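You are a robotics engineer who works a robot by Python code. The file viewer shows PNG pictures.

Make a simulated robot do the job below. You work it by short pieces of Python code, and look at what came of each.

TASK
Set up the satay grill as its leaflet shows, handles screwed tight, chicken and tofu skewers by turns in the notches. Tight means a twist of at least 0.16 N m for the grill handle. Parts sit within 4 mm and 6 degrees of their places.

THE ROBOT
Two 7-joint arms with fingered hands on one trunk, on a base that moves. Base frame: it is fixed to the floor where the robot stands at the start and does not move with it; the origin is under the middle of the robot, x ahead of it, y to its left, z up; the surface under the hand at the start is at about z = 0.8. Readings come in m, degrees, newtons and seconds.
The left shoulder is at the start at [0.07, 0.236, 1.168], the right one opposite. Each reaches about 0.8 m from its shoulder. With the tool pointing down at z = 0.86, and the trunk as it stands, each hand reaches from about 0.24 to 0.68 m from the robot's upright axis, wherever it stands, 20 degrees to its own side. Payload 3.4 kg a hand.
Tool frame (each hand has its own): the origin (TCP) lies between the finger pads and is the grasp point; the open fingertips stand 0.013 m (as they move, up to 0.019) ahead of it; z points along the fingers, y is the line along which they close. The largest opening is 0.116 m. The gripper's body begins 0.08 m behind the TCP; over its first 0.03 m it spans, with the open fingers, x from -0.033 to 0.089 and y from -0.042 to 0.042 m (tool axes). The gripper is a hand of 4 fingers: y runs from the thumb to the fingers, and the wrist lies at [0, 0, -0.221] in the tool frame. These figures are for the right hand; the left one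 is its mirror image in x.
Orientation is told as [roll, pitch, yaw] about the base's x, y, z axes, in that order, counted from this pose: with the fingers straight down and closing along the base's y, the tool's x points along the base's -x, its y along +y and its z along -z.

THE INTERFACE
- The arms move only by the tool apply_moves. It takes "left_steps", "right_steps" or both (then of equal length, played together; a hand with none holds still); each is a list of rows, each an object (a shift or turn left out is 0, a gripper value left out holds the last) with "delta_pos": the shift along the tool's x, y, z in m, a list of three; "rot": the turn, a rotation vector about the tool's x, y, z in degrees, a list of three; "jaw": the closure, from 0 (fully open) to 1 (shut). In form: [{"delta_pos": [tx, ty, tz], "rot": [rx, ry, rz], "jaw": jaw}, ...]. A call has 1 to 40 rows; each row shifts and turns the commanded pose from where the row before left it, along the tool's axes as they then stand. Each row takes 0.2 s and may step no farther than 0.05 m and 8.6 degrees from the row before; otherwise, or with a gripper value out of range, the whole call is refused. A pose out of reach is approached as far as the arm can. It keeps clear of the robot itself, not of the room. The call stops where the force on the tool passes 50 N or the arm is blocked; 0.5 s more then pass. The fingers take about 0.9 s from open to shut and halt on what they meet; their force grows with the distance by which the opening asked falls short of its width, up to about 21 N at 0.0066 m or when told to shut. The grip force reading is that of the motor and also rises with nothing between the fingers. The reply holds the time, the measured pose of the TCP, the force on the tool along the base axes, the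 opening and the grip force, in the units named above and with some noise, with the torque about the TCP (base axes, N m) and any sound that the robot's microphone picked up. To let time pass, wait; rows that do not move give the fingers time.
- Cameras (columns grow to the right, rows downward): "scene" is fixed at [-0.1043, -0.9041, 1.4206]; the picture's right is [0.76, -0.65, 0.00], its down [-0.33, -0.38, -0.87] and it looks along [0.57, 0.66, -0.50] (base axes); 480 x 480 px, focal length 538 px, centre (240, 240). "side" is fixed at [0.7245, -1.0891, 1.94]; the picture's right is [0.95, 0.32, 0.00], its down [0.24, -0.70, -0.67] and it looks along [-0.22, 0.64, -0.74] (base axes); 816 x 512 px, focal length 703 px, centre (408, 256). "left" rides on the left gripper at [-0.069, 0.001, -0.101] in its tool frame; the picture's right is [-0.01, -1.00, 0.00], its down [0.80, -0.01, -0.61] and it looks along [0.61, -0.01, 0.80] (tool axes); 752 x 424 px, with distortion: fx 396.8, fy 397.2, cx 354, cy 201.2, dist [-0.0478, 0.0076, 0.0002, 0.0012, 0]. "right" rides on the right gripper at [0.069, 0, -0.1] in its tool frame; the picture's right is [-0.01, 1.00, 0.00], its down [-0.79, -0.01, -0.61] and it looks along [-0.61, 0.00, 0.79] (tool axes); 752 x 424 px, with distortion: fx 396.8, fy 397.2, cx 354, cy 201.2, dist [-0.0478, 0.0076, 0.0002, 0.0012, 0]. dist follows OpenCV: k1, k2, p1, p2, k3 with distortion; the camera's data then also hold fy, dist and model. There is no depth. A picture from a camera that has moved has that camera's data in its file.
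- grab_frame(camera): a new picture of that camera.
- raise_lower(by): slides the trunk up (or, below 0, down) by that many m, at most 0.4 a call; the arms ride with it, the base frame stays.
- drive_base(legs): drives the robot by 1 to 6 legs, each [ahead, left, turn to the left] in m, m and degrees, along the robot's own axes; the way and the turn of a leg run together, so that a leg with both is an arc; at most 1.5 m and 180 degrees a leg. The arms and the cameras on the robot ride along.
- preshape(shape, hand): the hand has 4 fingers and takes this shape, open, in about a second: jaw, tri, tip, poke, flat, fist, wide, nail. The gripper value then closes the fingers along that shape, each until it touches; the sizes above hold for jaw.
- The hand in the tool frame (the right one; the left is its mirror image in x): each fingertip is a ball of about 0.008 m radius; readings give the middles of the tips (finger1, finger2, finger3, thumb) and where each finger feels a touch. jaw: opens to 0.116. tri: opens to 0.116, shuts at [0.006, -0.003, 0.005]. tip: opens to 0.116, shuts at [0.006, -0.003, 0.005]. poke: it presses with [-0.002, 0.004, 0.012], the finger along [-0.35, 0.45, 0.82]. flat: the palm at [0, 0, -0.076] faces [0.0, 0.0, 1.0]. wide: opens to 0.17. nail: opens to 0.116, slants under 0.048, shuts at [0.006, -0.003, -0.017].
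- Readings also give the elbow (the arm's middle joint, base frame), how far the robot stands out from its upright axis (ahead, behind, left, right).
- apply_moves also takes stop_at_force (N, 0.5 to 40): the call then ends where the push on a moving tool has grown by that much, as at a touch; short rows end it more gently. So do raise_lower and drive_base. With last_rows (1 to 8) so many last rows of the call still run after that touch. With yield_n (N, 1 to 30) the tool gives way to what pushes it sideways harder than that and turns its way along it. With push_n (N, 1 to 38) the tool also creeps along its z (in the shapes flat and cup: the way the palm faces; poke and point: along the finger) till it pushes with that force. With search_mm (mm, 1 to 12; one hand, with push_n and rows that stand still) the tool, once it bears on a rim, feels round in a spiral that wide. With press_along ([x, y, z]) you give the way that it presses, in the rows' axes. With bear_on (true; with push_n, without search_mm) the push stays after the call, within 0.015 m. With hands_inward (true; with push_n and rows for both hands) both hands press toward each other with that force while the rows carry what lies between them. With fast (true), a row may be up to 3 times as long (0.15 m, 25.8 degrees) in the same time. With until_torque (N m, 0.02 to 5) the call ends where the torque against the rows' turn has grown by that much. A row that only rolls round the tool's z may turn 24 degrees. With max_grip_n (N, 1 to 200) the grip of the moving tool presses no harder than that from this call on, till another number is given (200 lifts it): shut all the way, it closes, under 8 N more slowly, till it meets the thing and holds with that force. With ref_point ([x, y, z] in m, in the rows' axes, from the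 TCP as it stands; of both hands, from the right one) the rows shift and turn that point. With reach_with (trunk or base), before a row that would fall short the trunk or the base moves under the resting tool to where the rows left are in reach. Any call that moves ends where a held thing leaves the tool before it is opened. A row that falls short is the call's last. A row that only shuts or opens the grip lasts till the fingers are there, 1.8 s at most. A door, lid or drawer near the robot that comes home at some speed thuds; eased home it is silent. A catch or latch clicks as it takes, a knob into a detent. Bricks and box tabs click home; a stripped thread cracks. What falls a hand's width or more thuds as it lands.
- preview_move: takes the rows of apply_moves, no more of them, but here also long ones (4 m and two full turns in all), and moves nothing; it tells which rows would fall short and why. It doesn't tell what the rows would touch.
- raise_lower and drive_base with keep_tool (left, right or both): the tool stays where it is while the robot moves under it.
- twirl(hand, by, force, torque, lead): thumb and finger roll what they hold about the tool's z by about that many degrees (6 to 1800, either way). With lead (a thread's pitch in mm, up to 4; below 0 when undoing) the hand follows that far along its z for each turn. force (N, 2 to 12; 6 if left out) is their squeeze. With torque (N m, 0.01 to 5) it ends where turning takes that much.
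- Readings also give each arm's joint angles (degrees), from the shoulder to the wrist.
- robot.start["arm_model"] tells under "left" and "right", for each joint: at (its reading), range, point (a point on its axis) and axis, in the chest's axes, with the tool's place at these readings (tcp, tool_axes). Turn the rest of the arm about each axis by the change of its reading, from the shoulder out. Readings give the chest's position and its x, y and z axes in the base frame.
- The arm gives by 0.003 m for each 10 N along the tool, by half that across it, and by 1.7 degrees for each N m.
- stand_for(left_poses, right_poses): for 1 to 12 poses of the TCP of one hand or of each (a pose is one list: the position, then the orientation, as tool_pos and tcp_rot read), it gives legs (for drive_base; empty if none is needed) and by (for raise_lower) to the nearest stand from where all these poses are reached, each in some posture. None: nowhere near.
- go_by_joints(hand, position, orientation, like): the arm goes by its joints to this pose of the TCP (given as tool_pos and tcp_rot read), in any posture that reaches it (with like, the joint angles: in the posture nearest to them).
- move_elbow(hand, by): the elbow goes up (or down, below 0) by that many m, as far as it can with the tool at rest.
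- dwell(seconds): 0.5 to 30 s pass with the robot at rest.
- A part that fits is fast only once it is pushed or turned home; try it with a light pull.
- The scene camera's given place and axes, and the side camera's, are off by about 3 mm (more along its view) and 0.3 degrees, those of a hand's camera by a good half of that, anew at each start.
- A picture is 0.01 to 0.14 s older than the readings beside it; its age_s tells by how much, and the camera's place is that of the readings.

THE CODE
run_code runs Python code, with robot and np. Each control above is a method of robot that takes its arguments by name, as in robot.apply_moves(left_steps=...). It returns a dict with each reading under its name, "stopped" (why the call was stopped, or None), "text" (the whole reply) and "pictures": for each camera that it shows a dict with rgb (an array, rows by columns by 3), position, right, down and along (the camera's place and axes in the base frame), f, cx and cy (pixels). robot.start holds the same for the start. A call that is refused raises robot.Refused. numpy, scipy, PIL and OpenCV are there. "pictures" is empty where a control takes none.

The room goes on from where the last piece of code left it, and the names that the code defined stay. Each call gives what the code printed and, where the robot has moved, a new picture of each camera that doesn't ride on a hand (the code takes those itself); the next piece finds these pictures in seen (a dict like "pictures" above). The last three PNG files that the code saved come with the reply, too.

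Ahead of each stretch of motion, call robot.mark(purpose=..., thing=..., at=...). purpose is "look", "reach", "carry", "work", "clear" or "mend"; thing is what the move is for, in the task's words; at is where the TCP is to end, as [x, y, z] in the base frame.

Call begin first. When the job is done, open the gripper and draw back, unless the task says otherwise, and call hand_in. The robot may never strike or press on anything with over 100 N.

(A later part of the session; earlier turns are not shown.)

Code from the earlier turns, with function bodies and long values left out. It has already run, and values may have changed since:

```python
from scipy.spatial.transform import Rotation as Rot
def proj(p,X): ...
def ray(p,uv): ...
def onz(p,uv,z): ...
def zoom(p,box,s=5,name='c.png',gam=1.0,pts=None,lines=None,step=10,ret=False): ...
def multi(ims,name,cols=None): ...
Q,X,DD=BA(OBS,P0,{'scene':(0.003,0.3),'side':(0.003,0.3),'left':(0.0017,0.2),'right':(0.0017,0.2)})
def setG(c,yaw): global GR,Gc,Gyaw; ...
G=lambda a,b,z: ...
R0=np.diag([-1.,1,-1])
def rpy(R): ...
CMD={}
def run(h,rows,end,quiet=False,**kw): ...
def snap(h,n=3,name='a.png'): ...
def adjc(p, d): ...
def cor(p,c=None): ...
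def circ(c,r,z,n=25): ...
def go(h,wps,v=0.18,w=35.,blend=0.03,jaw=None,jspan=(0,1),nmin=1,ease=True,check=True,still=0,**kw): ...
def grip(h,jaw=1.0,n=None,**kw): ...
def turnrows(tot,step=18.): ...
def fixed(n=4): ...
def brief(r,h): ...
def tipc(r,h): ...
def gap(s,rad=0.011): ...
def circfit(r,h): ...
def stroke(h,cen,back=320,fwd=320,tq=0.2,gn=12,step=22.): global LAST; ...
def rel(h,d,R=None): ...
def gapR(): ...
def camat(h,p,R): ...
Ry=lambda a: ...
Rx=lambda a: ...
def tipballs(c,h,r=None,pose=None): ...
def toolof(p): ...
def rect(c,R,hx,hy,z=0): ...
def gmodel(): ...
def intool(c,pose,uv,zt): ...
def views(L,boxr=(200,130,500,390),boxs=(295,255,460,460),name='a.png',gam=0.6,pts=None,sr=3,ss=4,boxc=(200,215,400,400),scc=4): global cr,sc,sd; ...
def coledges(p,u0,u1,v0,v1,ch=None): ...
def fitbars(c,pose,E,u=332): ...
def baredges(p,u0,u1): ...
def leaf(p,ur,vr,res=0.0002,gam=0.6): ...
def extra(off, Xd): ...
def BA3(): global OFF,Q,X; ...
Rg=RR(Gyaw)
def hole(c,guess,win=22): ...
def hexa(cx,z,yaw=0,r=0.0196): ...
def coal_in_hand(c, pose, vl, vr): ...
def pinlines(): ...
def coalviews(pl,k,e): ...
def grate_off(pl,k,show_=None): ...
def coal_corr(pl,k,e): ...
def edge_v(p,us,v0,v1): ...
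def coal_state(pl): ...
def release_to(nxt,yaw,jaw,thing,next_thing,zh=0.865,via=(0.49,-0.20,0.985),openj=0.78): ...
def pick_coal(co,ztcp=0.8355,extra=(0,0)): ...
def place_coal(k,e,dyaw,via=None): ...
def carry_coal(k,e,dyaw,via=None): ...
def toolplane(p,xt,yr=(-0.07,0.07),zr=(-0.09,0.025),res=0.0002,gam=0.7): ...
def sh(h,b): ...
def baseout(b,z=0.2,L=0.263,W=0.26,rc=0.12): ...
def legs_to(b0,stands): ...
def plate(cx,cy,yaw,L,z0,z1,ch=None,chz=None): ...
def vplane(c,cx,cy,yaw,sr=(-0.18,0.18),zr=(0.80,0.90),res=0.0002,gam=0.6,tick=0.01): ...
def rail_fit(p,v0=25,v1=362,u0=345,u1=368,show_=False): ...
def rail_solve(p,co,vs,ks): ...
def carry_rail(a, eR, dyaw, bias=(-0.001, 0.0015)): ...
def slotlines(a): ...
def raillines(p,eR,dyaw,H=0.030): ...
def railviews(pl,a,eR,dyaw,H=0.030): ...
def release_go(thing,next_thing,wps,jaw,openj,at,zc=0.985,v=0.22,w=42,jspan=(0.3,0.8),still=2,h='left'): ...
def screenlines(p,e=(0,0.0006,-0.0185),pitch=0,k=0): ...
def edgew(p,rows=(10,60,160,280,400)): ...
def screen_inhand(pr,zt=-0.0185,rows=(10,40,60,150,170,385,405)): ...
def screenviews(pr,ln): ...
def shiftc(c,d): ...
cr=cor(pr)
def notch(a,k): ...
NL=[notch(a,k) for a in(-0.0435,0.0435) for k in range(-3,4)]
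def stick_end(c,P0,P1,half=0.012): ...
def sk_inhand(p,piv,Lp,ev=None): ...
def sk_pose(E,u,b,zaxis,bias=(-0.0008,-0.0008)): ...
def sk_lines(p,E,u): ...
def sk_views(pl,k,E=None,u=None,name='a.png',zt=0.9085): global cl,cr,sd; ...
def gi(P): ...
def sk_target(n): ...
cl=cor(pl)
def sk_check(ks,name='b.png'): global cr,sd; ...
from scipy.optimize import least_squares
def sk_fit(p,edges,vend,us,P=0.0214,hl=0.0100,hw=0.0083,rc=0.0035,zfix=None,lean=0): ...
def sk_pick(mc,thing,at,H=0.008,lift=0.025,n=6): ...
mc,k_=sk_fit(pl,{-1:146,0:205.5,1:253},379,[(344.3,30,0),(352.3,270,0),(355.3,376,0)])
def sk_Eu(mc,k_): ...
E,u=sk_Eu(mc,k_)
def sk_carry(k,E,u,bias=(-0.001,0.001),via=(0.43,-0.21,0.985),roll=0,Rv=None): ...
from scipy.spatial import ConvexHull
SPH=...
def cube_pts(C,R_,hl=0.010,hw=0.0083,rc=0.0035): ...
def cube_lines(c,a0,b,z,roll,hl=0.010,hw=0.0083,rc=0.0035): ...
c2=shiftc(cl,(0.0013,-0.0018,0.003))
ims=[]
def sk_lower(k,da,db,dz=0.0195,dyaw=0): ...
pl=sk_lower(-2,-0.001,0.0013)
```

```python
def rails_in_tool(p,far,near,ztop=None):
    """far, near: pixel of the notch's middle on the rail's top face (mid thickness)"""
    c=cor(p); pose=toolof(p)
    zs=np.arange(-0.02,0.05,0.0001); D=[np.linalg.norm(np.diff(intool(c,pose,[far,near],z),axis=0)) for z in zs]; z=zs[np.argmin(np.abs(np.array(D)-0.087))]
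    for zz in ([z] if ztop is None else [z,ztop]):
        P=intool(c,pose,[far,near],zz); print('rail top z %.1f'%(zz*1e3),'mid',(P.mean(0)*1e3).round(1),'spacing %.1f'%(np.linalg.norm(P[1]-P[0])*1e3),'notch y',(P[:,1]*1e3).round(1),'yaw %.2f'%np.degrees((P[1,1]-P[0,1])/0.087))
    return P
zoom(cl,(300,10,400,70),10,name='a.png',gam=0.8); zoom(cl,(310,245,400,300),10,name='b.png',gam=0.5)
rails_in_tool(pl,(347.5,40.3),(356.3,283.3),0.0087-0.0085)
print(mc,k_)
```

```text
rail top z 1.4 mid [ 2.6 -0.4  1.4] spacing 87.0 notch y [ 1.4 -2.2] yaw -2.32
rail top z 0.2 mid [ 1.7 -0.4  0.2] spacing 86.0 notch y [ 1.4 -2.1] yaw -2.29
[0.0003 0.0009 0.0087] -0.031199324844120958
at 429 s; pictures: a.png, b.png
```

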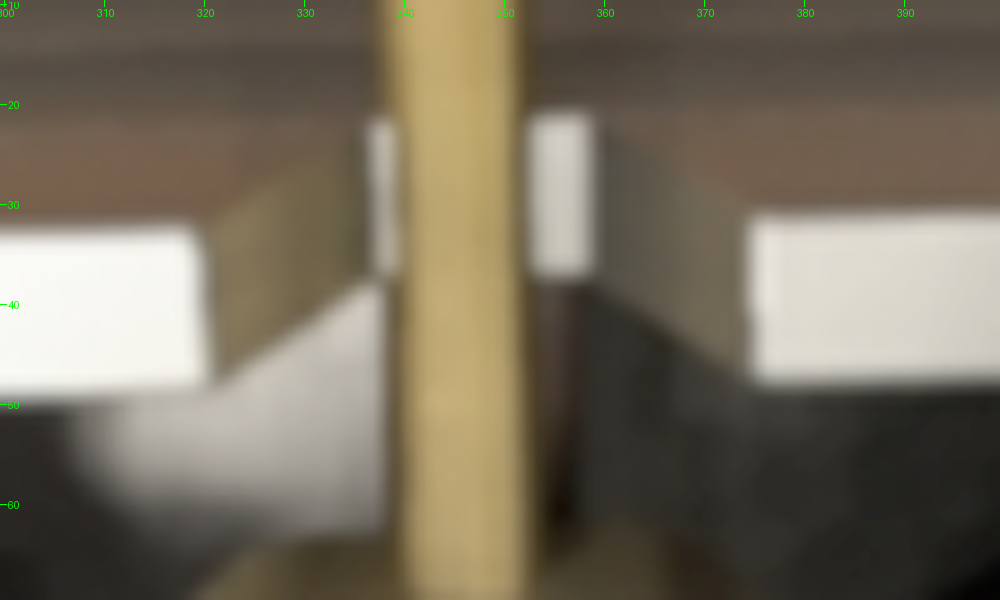

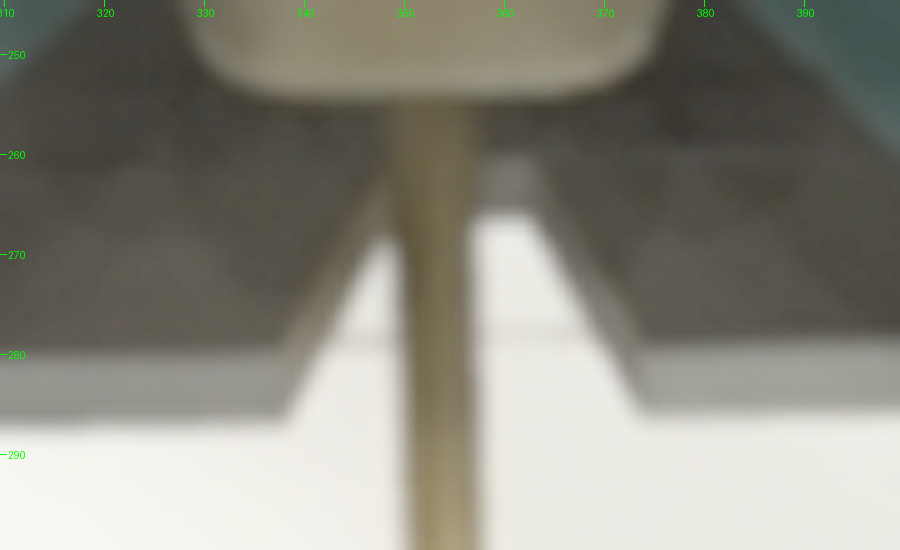

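```python
d=Rg@np.array([-0.0028,-0.0006,0.0002])
r=go('left',[rel('left',d)],v=0.02,ease=False,still=1)
pl=snap('left',n=5,name=None); print(toolof(pl)[0],rpy(toolof(pl)[1])); sk_views(pl,-2,E,u)
```

```text
left pos [0.4305, -0.4989, 0.9134] rot [-0.3, -0.1, -3.5] F [0.0, -0.8, 0.3] T [-0.03, -0.02, -0.01] w 0.0125 gf 6.0
  tips [[-0.0185, 0.0151, 0.0048], [0.0185, 0.0139, 0.0038], [0.0185, -0.0136, 0.0036], [-0.019, -0.013, 0.0047]] q [84.1, -0.8, -87.0, 69.0, -96.8, 90.3, -1.8]
  clock 429.9 stopped None {'left_touch': [[-0.0189, 0.0102, 0.0046], [0.0179, 0.0085, 0.0043], [0.0191, -0.0079, 0.0036], [-0.0189, -0.0067, 0.005]], "left joints allow a turn about the tool's z of": [170.0, -170.0]}
  err mm [-1.2801  0.9861 -0.3   ] deg [-0.  0. -0.]
[ 0.4311 -0.4993  0.9148] [-0.3166 -0.0643 -3.62  ]
at 430 s; pictures: scene, side, a.png
```

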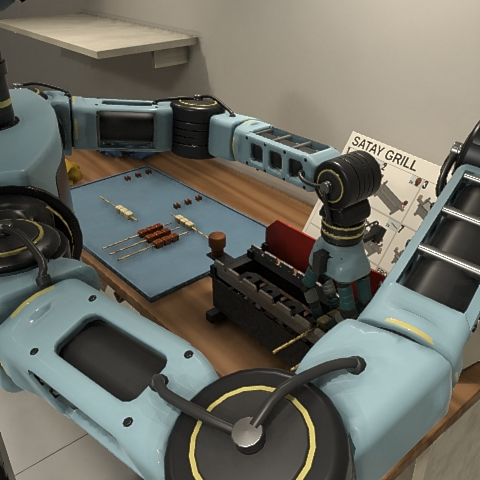

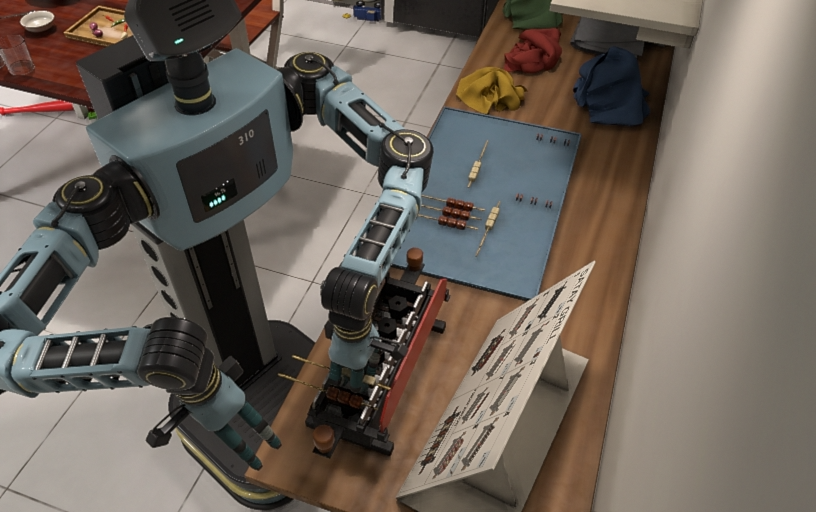

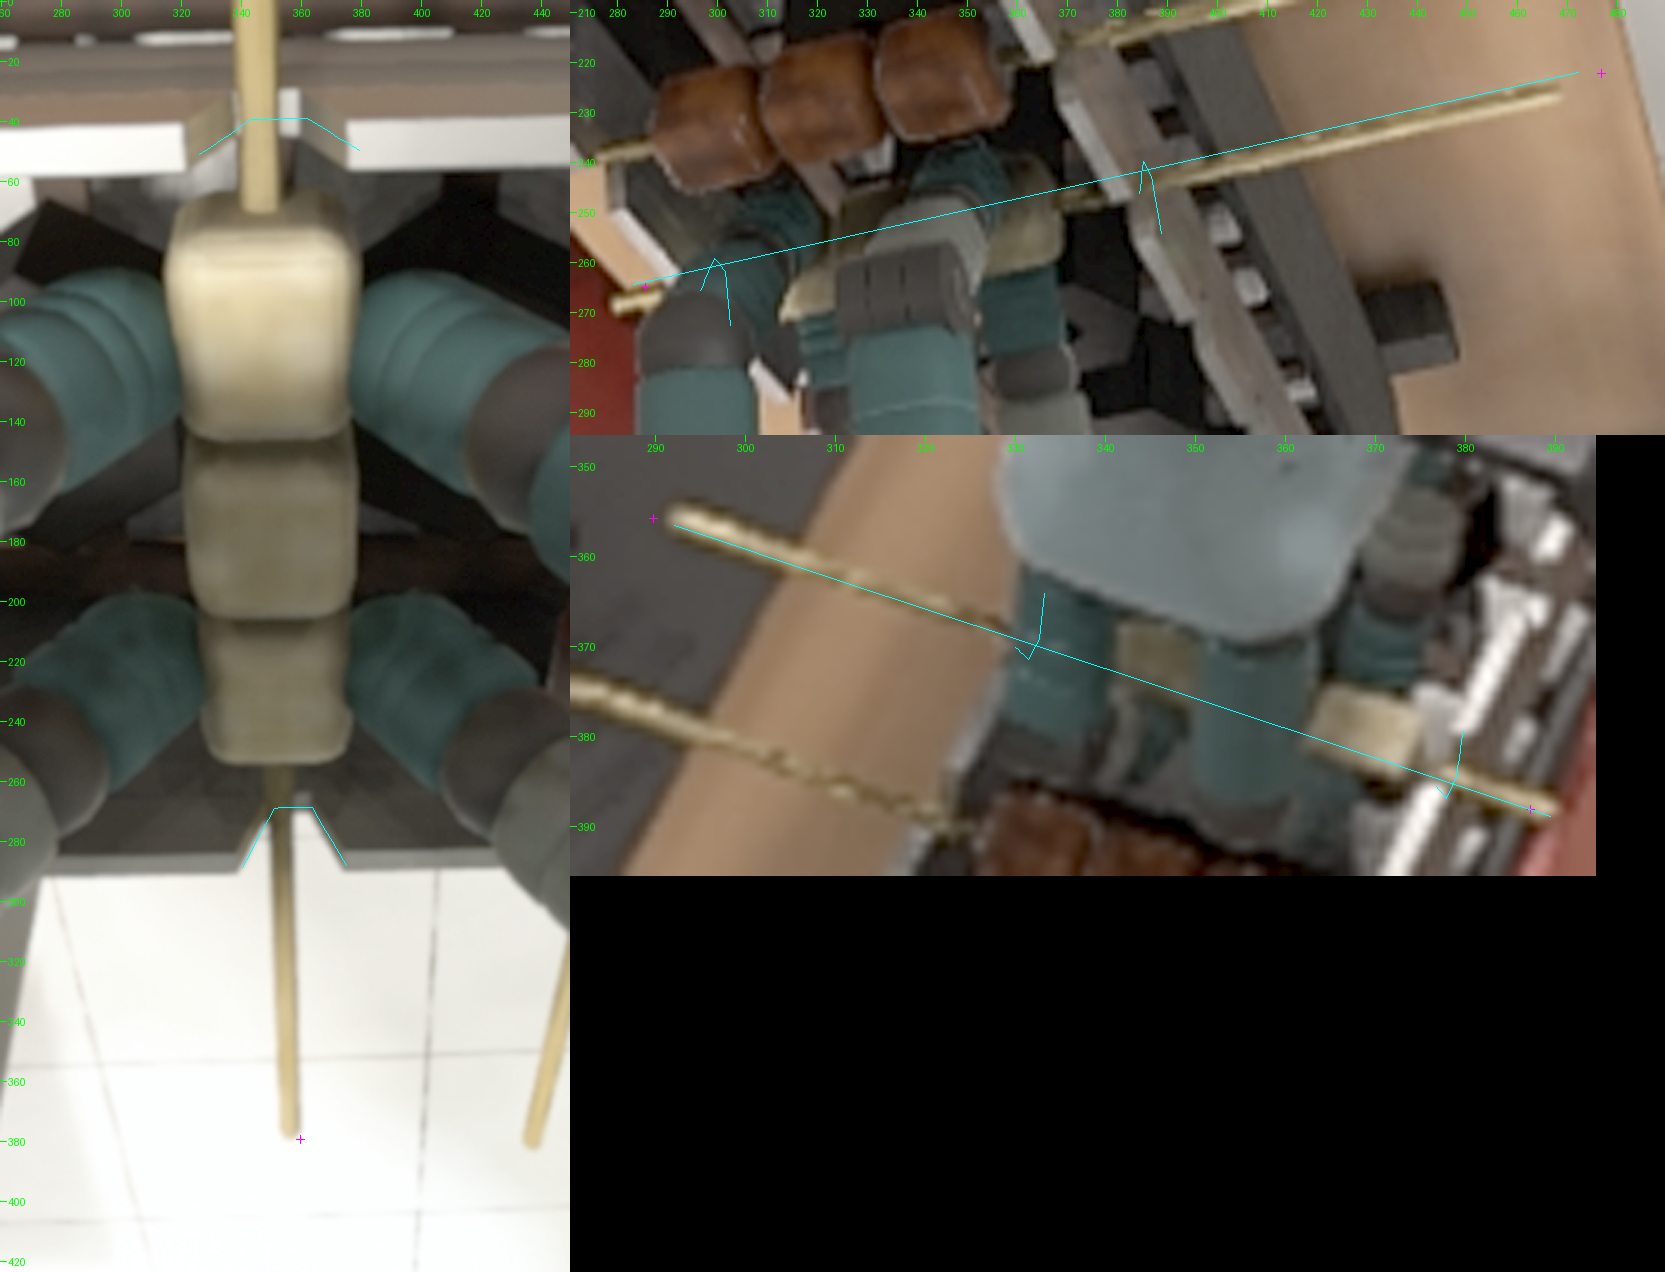

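```python
print(Rg.round(3),GR.round(3))
RG=Rot.from_euler('z',Gyaw,degrees=True).as_matrix()
def sk_lower(k,da,db,dz=0.0195,dyaw=0):
    d=RG@np.array([da,db,0]); Rn=Rot.from_euler('z',dyaw,degrees=True).as_matrix()@CMD['left'][1]
    r=go('left',[rel('left',(d[0],d[1],-0.006),Rn),rel('left',(d[0],d[1],-dz))],v=0.018,blend=0.002,stop_at_force=2.2)
    pl=snap('left',n=5,name=None); print(toolof(pl)[0],rpy(toolof(pl)[1])); sk_views(pl,k,E,u); return pl
def sk_carry(k,E,u,bias=(-0.002,0.0012),via=(0.43,-0.21,0.985),roll=0,Rv=None):
    tgt,Rp=sk_pose(E,u,k*0.042,0.924,bias)
    if roll:
        Rr=Rot.from_rotvec(np.radians(roll)*(RG@[1,0,0])).as_matrix(); A=tgt+Rp@E; Rp=Rr@Rp; tgt=A-Rp@E
    p0=CMD['left'][0]; v_=np.array(via); up=p0+0.35*(v_-p0); up[2]=0.965
    wps=[(up,None),(via,Rv),((tgt[0],tgt[1],0.98),Rp),(tgt,Rp)]
    r=go('left',wps,v=0.18,w=40,blend=0.035,still=2)
    pl=snap('left',n=5,name=None); print('off',(toolof(pl)[0]-tgt)*1000,rpy(toolof(pl)[1]),rpy(Rp))
    sk_views(pl,k,E,u); zoom(shiftc(cl,(0.001,-0.001,0.003)),(0,0,752,340),2,name='b.png',gam=0.6,lines=NL,step=20)
    return pl
robot.mark(purpose='mend',thing='tofu skewer',at=[0.4255,-0.4995,0.914])
r=go('left',[rel('left',RG@np.array([-0.0052,-0.0005,0.0003]))],v=0.02,ease=False,still=1)
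pl=snap('left',n=5,name=None); print(toolof(pl)[0],rpy(toolof(pl)[1])); sk_views(pl,-2,E,u)
```

```text
[[-1.     0.031  0.   ]
 [ 0.031  1.     0.   ]
 [ 0.     0.    -1.   ]] [[ 1.     0.031  0.   ]
 [-0.031  1.    -0.   ]
 [-0.     0.     1.   ]]
left pos [0.4259, -0.4993, 0.9137] rot [-0.3, -0.1, -3.5] F [-0.2, -1.0, -0.1] T [-0.02, 0.0, -0.03] w 0.0127 gf 5.6
  tips [[-0.0185, 0.0151, 0.0048], [0.0185, 0.0139, 0.0038], [0.0185, -0.0136, 0.0036], [-0.019, -0.013, 0.0047]] q [84.1, -0.9, -87.0, 69.7, -96.8, 90.4, -0.9]
  clock 430.8 stopped None {'left_touch': [[-0.0187, 0.0103, 0.0046], [0.0182, 0.0084, 0.0036], [0.0191, -0.0085, 0.0045], [-0.0184, -0.007, 0.0051]], "left joints allow a turn about the tool's z of": [170.0, -170.0]}
  err mm [-0.6672  0.9254 -0.3   ] deg [-0.  0. -0.]
[ 0.4255 -0.5     0.9149] [-0.2554  0.0522 -3.5796]
at 431 s; pictures: scene, side, a.png
```

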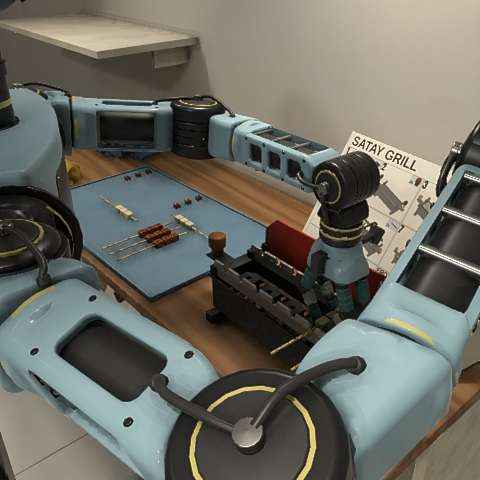

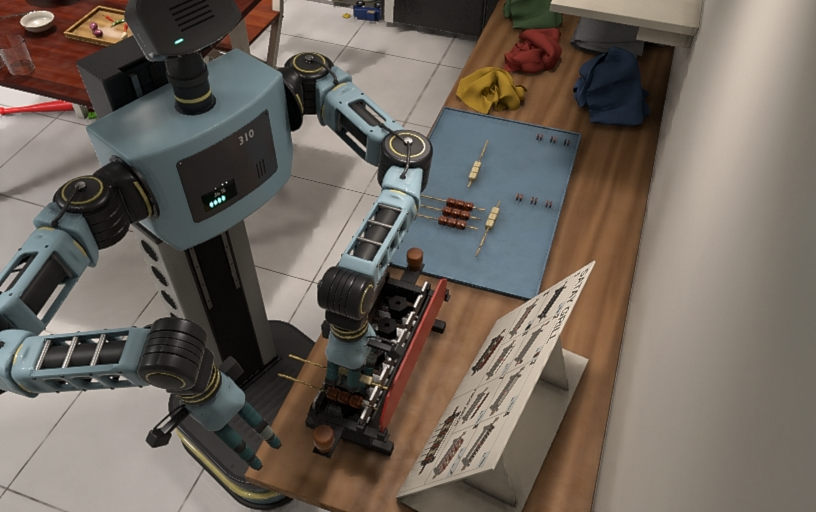

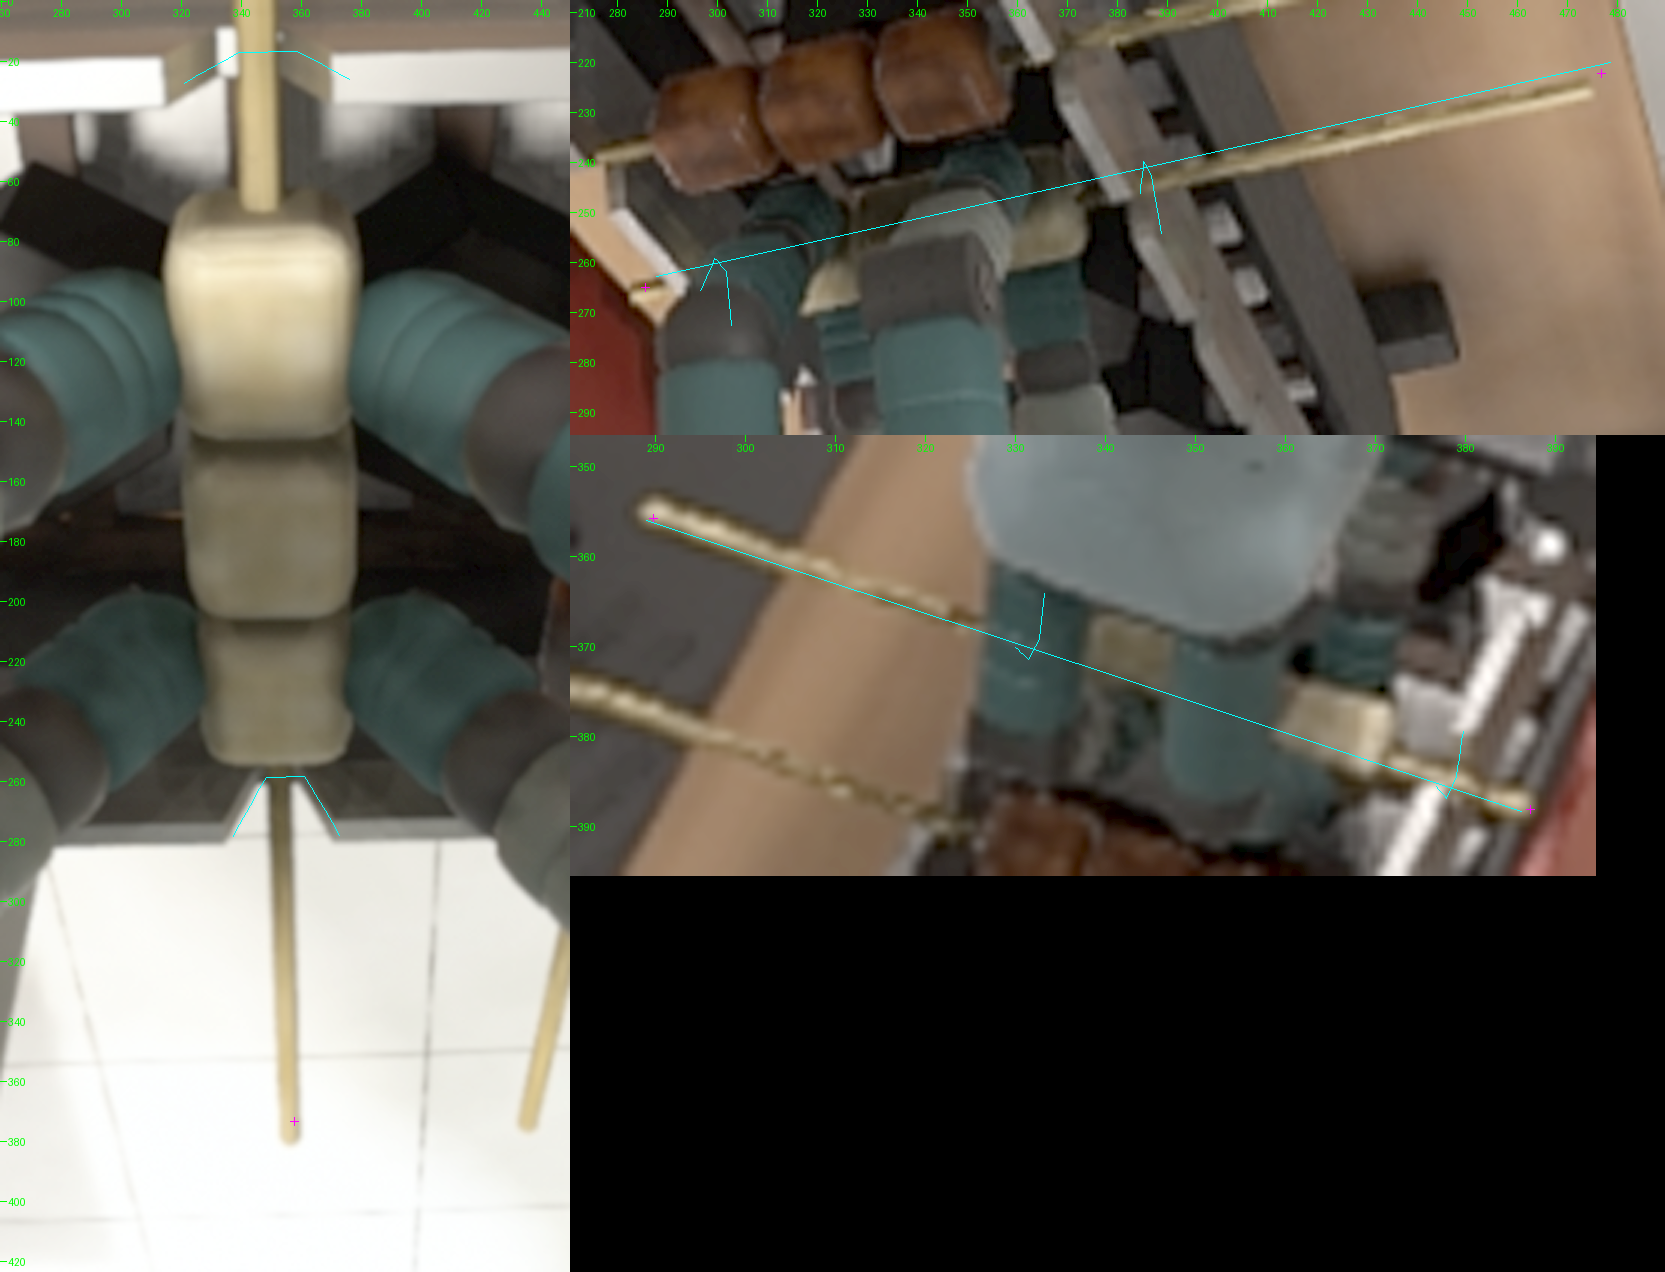

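```python
m,yw=sk_target('c1'); print(m,yw)
LEAN=-14
def lean_pose(m,yw,zaxis,lean,my=0.001,mz=0.006):
    Rz=Rot.from_euler('z',yw,degrees=True).as_matrix(); R_=Rz@Rot.from_euler('x',lean,degrees=True).as_matrix()@R0
    M=np.r_[m,zaxis]+Rz@[0,my,mz]; return M-R_@[0,0,0.0045],R_
pg,Rl=lean_pose(m,yw,0.8155,LEAN); print(pg,rpy(Rl))
r=release_go('tofu skewer','chicken skewer',[((0.435,-0.21,0.98),None),((pg[0],pg[1]-0.02,0.93),Rl),(pg+[0,0,0.03],Rl)],0.835,0.84,pg,zc=0.965,v=0.2)
pl=snap('left',n=6,name=None); cl=cor(pl); print(toolof(pl)[0]-pg,rpy(toolof(pl)[1]))
sk_check([-3,-2])
zoom(cl,(240,0,560,380),3,name='a.png',gam=0.7,step=20,lines=[[X[n+'S']-[0,0,0.003],X[n+'L']-[0,0,0.003]] for n in('c1','c2','c3')])
```

```text
[0.4555 0.0672] 0.7828754753832633
[0.4555 0.0693 0.8259] [-14.       0.       0.7829]
left pos [0.4565, 0.0688, 0.8564] rot [-13.8, 0.1, 0.8] F [-1.0, 0.5, 0.4] T [0.0, -0.01, 0.03] w 0.017 gf 0.0
  tips [[-0.019, 0.0171, 0.0051], [0.0187, 0.017, 0.0052], [0.0185, -0.0179, 0.0048], [-0.0192, -0.0186, 0.0052]] q [76.0, 114.9, -97.6, 117.4, -80.3, 63.8, -69.7]
  clock 437.3 stopped None {'left_mean force': [0.23, 0.04, -0.29], 'right_mean force': [0.06, 0.28, 0.13], "left joints allow a turn about the tool's z of": [100.0, -240.0]}
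  err mm [ 0.9985 -0.5281  0.5337] deg [0.1986 0.1028 0.0169]
[ 0.0015 -0.0007  0.0305] [-13.7755   0.2114   0.6679]
at 437 s; pictures: scene, side, b.png, a.png
```

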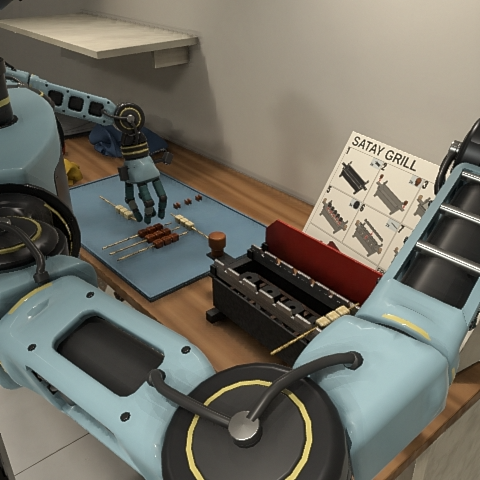

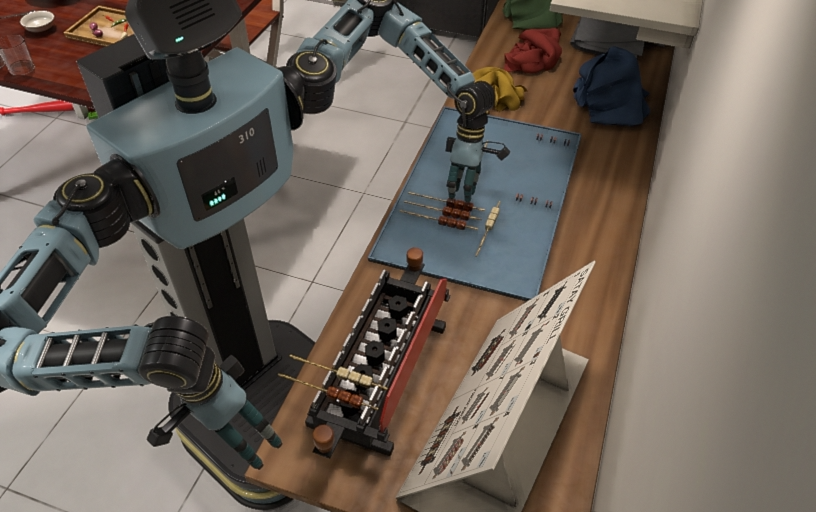

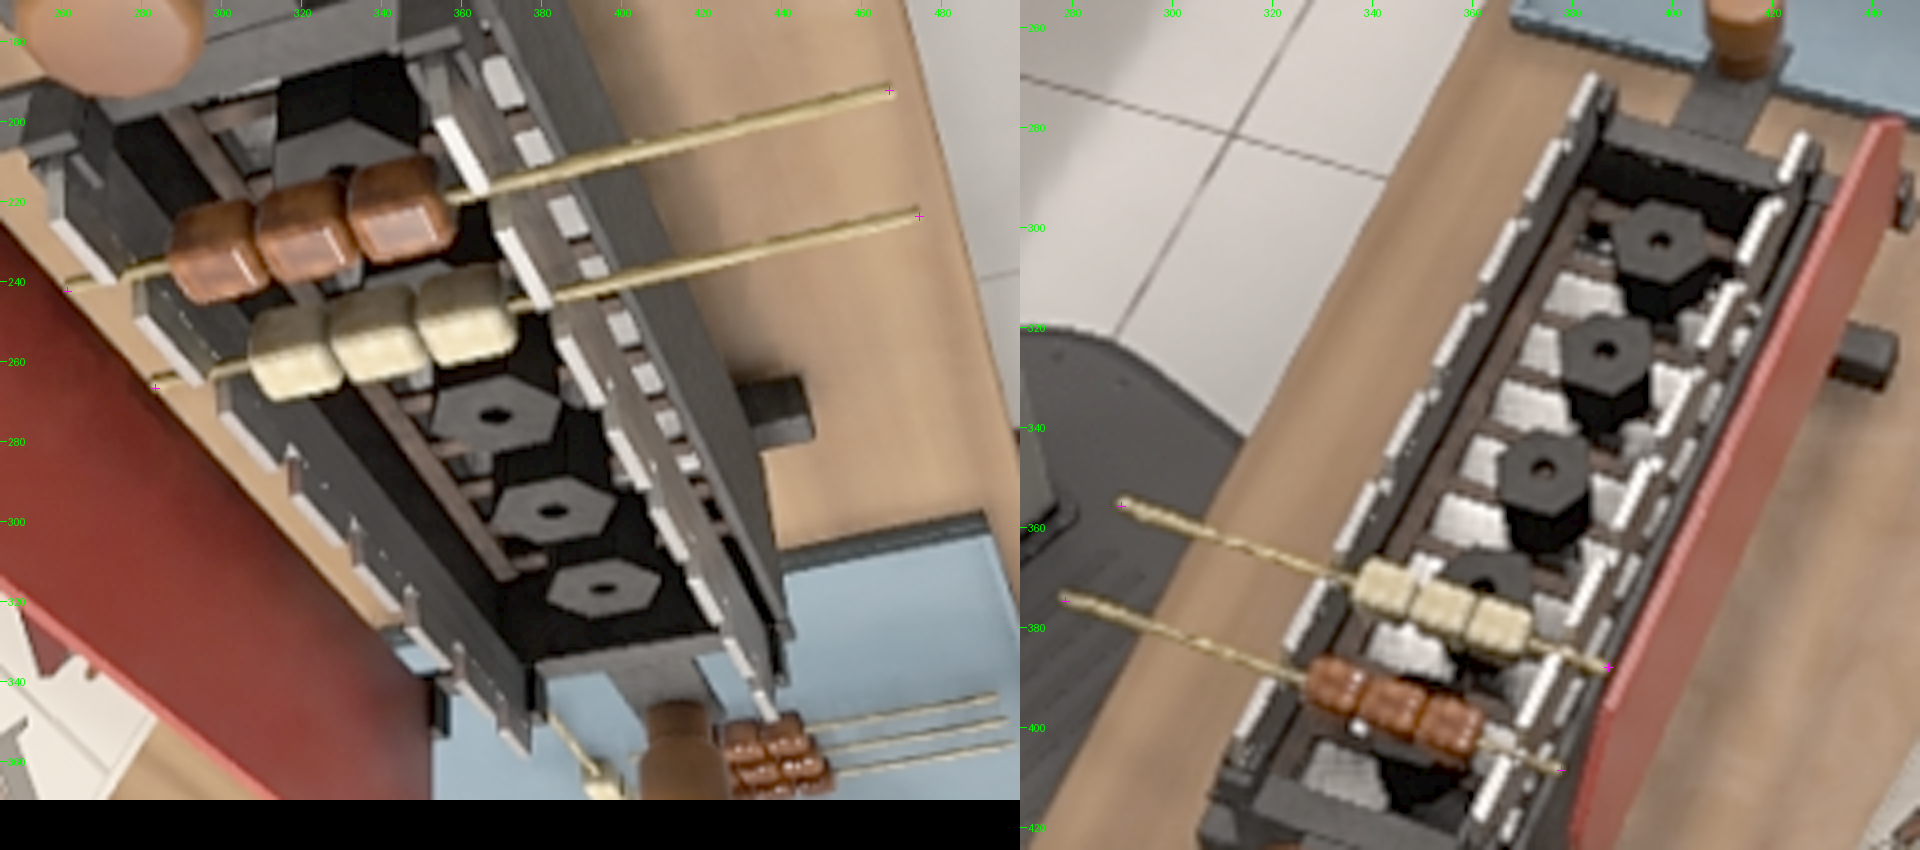

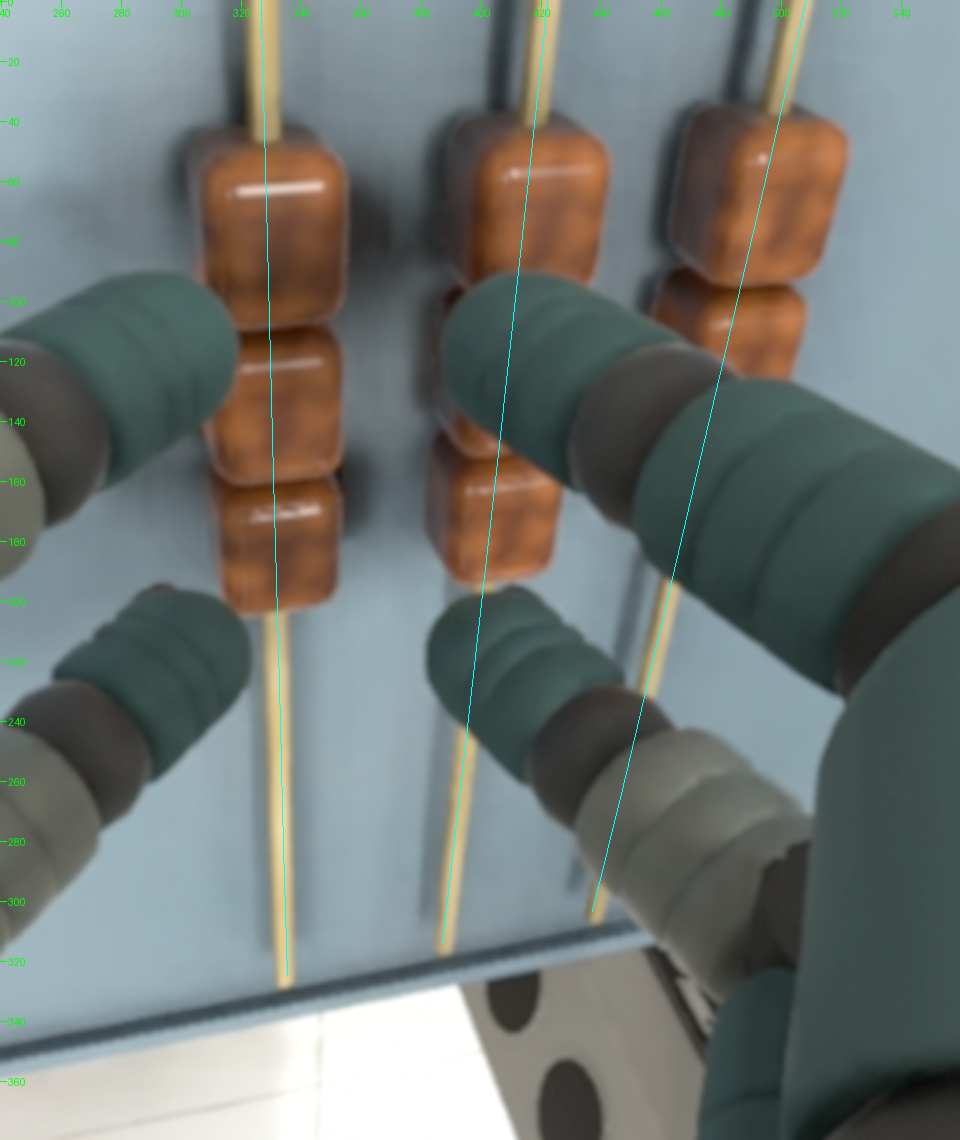

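```python
def sk_fit2(p,edges,end,line,lean=0,P=0.0214,hl=0.0100,hw=0.0083,rc=0.0035):
    """fit in the tool frame with the lean taken out. edges {i:(u,v)}, end (u,v), line: pixels on the stick. Returns centre and direction in the true tool frame"""
    c=cor(p); pt,Rt=toolof(p); U=Rot.from_euler('x',lean,degrees=True).as_matrix(); Ru=Rt@U
    o=Ru.T@(c['position']-pt)
    def ang(uv): d=(ray(c,[uv])@Ru)[0]; return np.arctan2(d[0],d[2])
    def f(x):
        x0,z=x; r=[]
        for i,uv in edges.items():
            dx,dz=x0+i*P+hl-rc-o[0],z-hw+rc-o[2]; r.append(np.arctan2(dx,dz)+np.arcsin(rc/np.hypot(dx,dz))-ang(uv))
        r.append(np.arctan2(x0+0.1253-o[0],z-0.0013-o[2])-ang(end)); return np.array(r)*400
    s=least_squares(f,[0,0.02]); x0,z=s.x
    Y=intool(c,(pt,Ru),list(line)+[end],z); ln=np.polyfit(Y[:,0],Y[:,1],1)
    C=np.array([x0,np.polyval(ln,x0),z]); d=np.array([1,ln[0],0]); d/=np.linalg.norm(d)
    W=pt+Ru@C; print('centre (upright)',(C*1e3).round(1),'yaw %.2f'%np.degrees(ln[0]),'res',s.fun.round(2),'world',W.round(4),'upright check',rpy(Ru).round(1))
    return U@C,U@d,W
e_,s_,w_=stick_end(cl,X['c1L']+[0.07,0.001,-0.003],X['c1L']-[0,0,0.003]); print(e_,s_)
C,d,W=sk_fit2(pl,{-1:(332,108.8),0:(333,160.2),1:(334,203)},e_,[(327.6,20),s_],lean=LEAN)
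print(onz(cl,[[419.5,20],[393.5,260]],W[2]))
```

```text
[334.3855 328.6383] [332.2281 234.4602]
centre (upright) [ 3.5 -1.7 42. ] yaw 0.23 res [-0.29 -0.18  0.83 -0.48] world [0.4534 0.0671 0.8145] upright check [0.2 0.2 0.7]
[[0.4927 0.0351 0.8145]
 [0.375  0.0341 0.8145]]
at 437 s; pictures: none, as the robot has not moved
```

```python
def lean_down(W,yw,lean,pl):
    pg,Rl=lean_pose(W[:2],yw,W[2],lean); d=pg-toolof(pl)[0]; print('move',d*1000)
    r=go('left',[rel('left',(d[0],d[1],d[2]+0.013))],v=0.06)
    r=go('left',[rel('left',(0,0,-0.013))],v=0.025,ease=False,stop_at_force=2.2)
    p=snap('left',name=None); print(toolof(p)[0]-pg); return p
p0=lean_down(np.array([0.4538,0.0671,0.8148]),0.7,LEAN,pl)
zoom(cor(p0),(240,0,560,400),3,name='a.png',gam=0.7,step=20)
```

```text
move [ -3.2565   0.5281 -31.2369]
left pos [0.4531, 0.0714, 0.8401] rot [-13.9, 0.1, 0.7] F [-0.2, -0.1, -0.1] T [-0.01, 0.02, -0.04] w 0.017 gf 0.1
  tips [[-0.019, 0.0171, 0.0051], [0.0187, 0.017, 0.0052], [0.0185, -0.0179, 0.0048], [-0.0192, -0.0186, 0.0052]] q [74.7, 114.1, -100.0, 116.7, -81.0, 60.5, -70.4]
  clock 438.5 stopped None {"left joints allow a turn about the tool's z of": [100.0, -240.0]}
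  err mm [0.855  1.5438 2.4706] deg [ 0.0987  0.1013 -0.083 ]
left pos [0.4538, 0.0701, 0.826] rot [-14.0, 0.1, 0.8] F [0.0, -0.6, -0.8] T [-0.03, 0.03, 0.0] w 0.017 gf 0.0
  tips [[-0.019, 0.0171, 0.0051], [0.0187, 0.017, 0.0052], [0.0185, -0.0179, 0.0048], [-0.0192, -0.0186, 0.0052]] q [73.9, 112.9, -101.7, 115.7, -81.4, 58.0, -70.7]
  clock 439.6 stopped None {"left joints allow a turn about the tool's z of": [100.0, -240.0]}
  err mm [1.555  0.2438 1.3706] deg [-0.0014  0.1     0.0171]
[-0.0009  0.0009  0.0011]
at 440 s; pictures: scene, side, a.png
```

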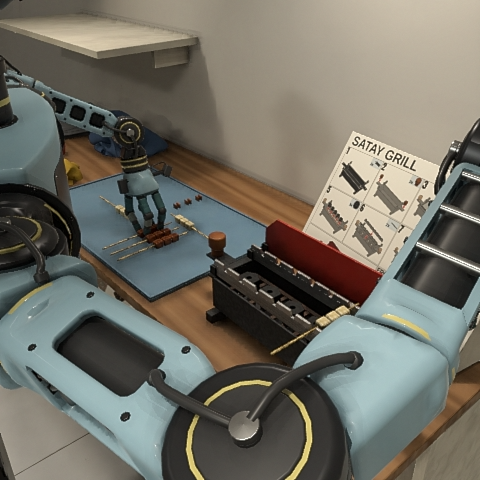

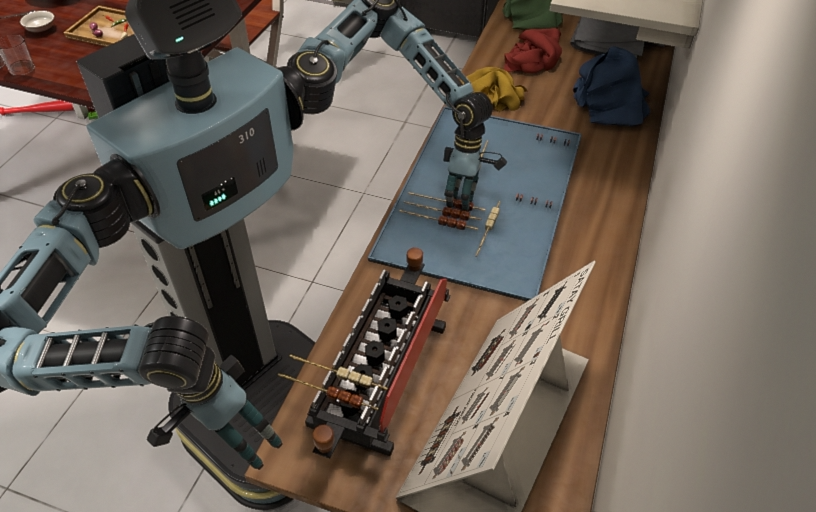

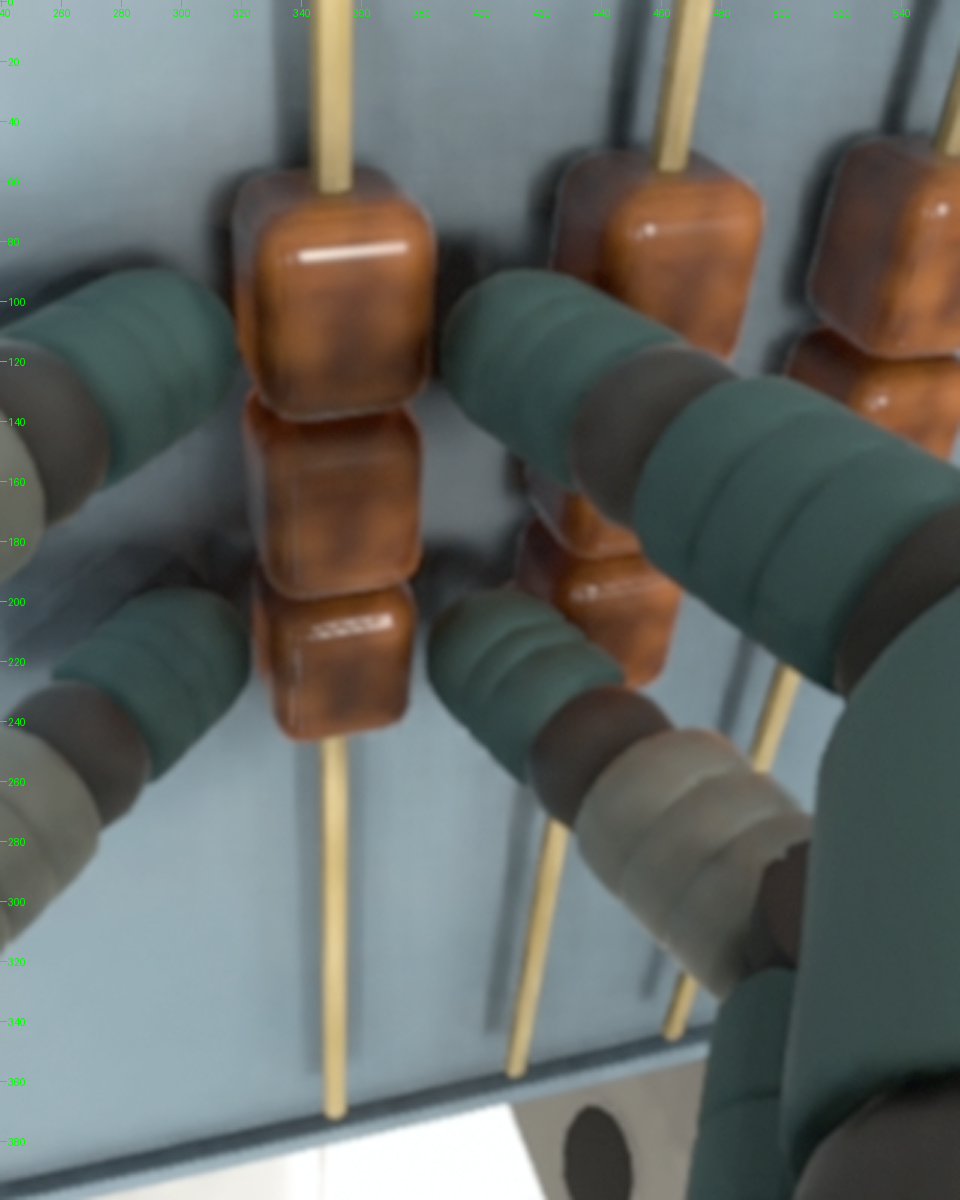

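```python
PL0c1=p0
r=run('left',[{'jaw':1.0}]*3,CMD['left'],max_grip_n=6)
robot.mark(purpose='carry',thing='chicken skewer',at=G(0,-0.040,0.917).tolist())
r=go('left',[rel('left',(0,0,0.025))],v=0.06,still=1)
pl=snap('left',n=5,name=None); print(toolof(pl)[0])
multi([zoom(cor(p0),(280,0,430,400),4,gam=0.7,step=10,ret=True),zoom(cor(pl),(280,0,430,400),4,gam=0.7,step=10,ret=True)],'a.png')
```

```text
left pos [0.4539, 0.0697, 0.8257] rot [-13.9, 0.1, 0.8] F [0.2, 0.0, 1.1] T [0.03, 0.01, -0.02] w 0.0118 gf 5.2
  tips [[-0.0194, 0.0152, 0.0047], [0.0194, 0.0135, 0.0046], [0.0185, -0.0137, 0.0045], [-0.0186, -0.0131, 0.0052]] q [73.8, 112.8, -101.7, 115.7, -81.5, 57.9, -70.6]
  clock 440.7 stopped None {'left_mean force': [0.06, 0.23, 0.56], 'left_touch': [[-0.0189, 0.0091, 0.0061], [0.0182, 0.0097, 0.0062], [0.0191, -0.0096, 0.0034], [-0.0178, -0.0085, 0.004]], 'right_mean force': [-0.3, 0.12, -0.43], "left joints allow a turn about the tool's z of": [100.0, -240.0]}
  err mm [ 1.655  -0.1562  1.0706] deg [0.0986 0.1014 0.017 ]
left pos [0.4539, 0.0696, 0.8507] rot [-13.9, 0.1, 0.8] F [-0.1, 0.6, -0.1] T [0.02, 0.0, 0.02] w 0.0118 gf 6.1
  tips [[-0.0194, 0.0152, 0.0047], [0.0194, 0.0135, 0.0046], [0.0185, -0.0137, 0.0045], [-0.0186, -0.0131, 0.0052]] q [74.3, 115.0, -97.7, 117.5, -80.2, 62.1, -70.2]
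  clock 442.2 stopped None {'left_touch': [[-0.0199, 0.0088, 0.0059], [0.0179, 0.009, 0.006], [0.0196, -0.009, 0.0033], [-0.017, -0.008, 0.0036]], "left joints allow a turn about the tool's z of": [100.0, -240.0]}
  err mm [ 1.655  -0.2562  1.0706] deg [0.0986 0.1014 0.017 ]
[0.4532 0.0696 0.8508]
at 442 s; pictures: scene, side, a.png
```

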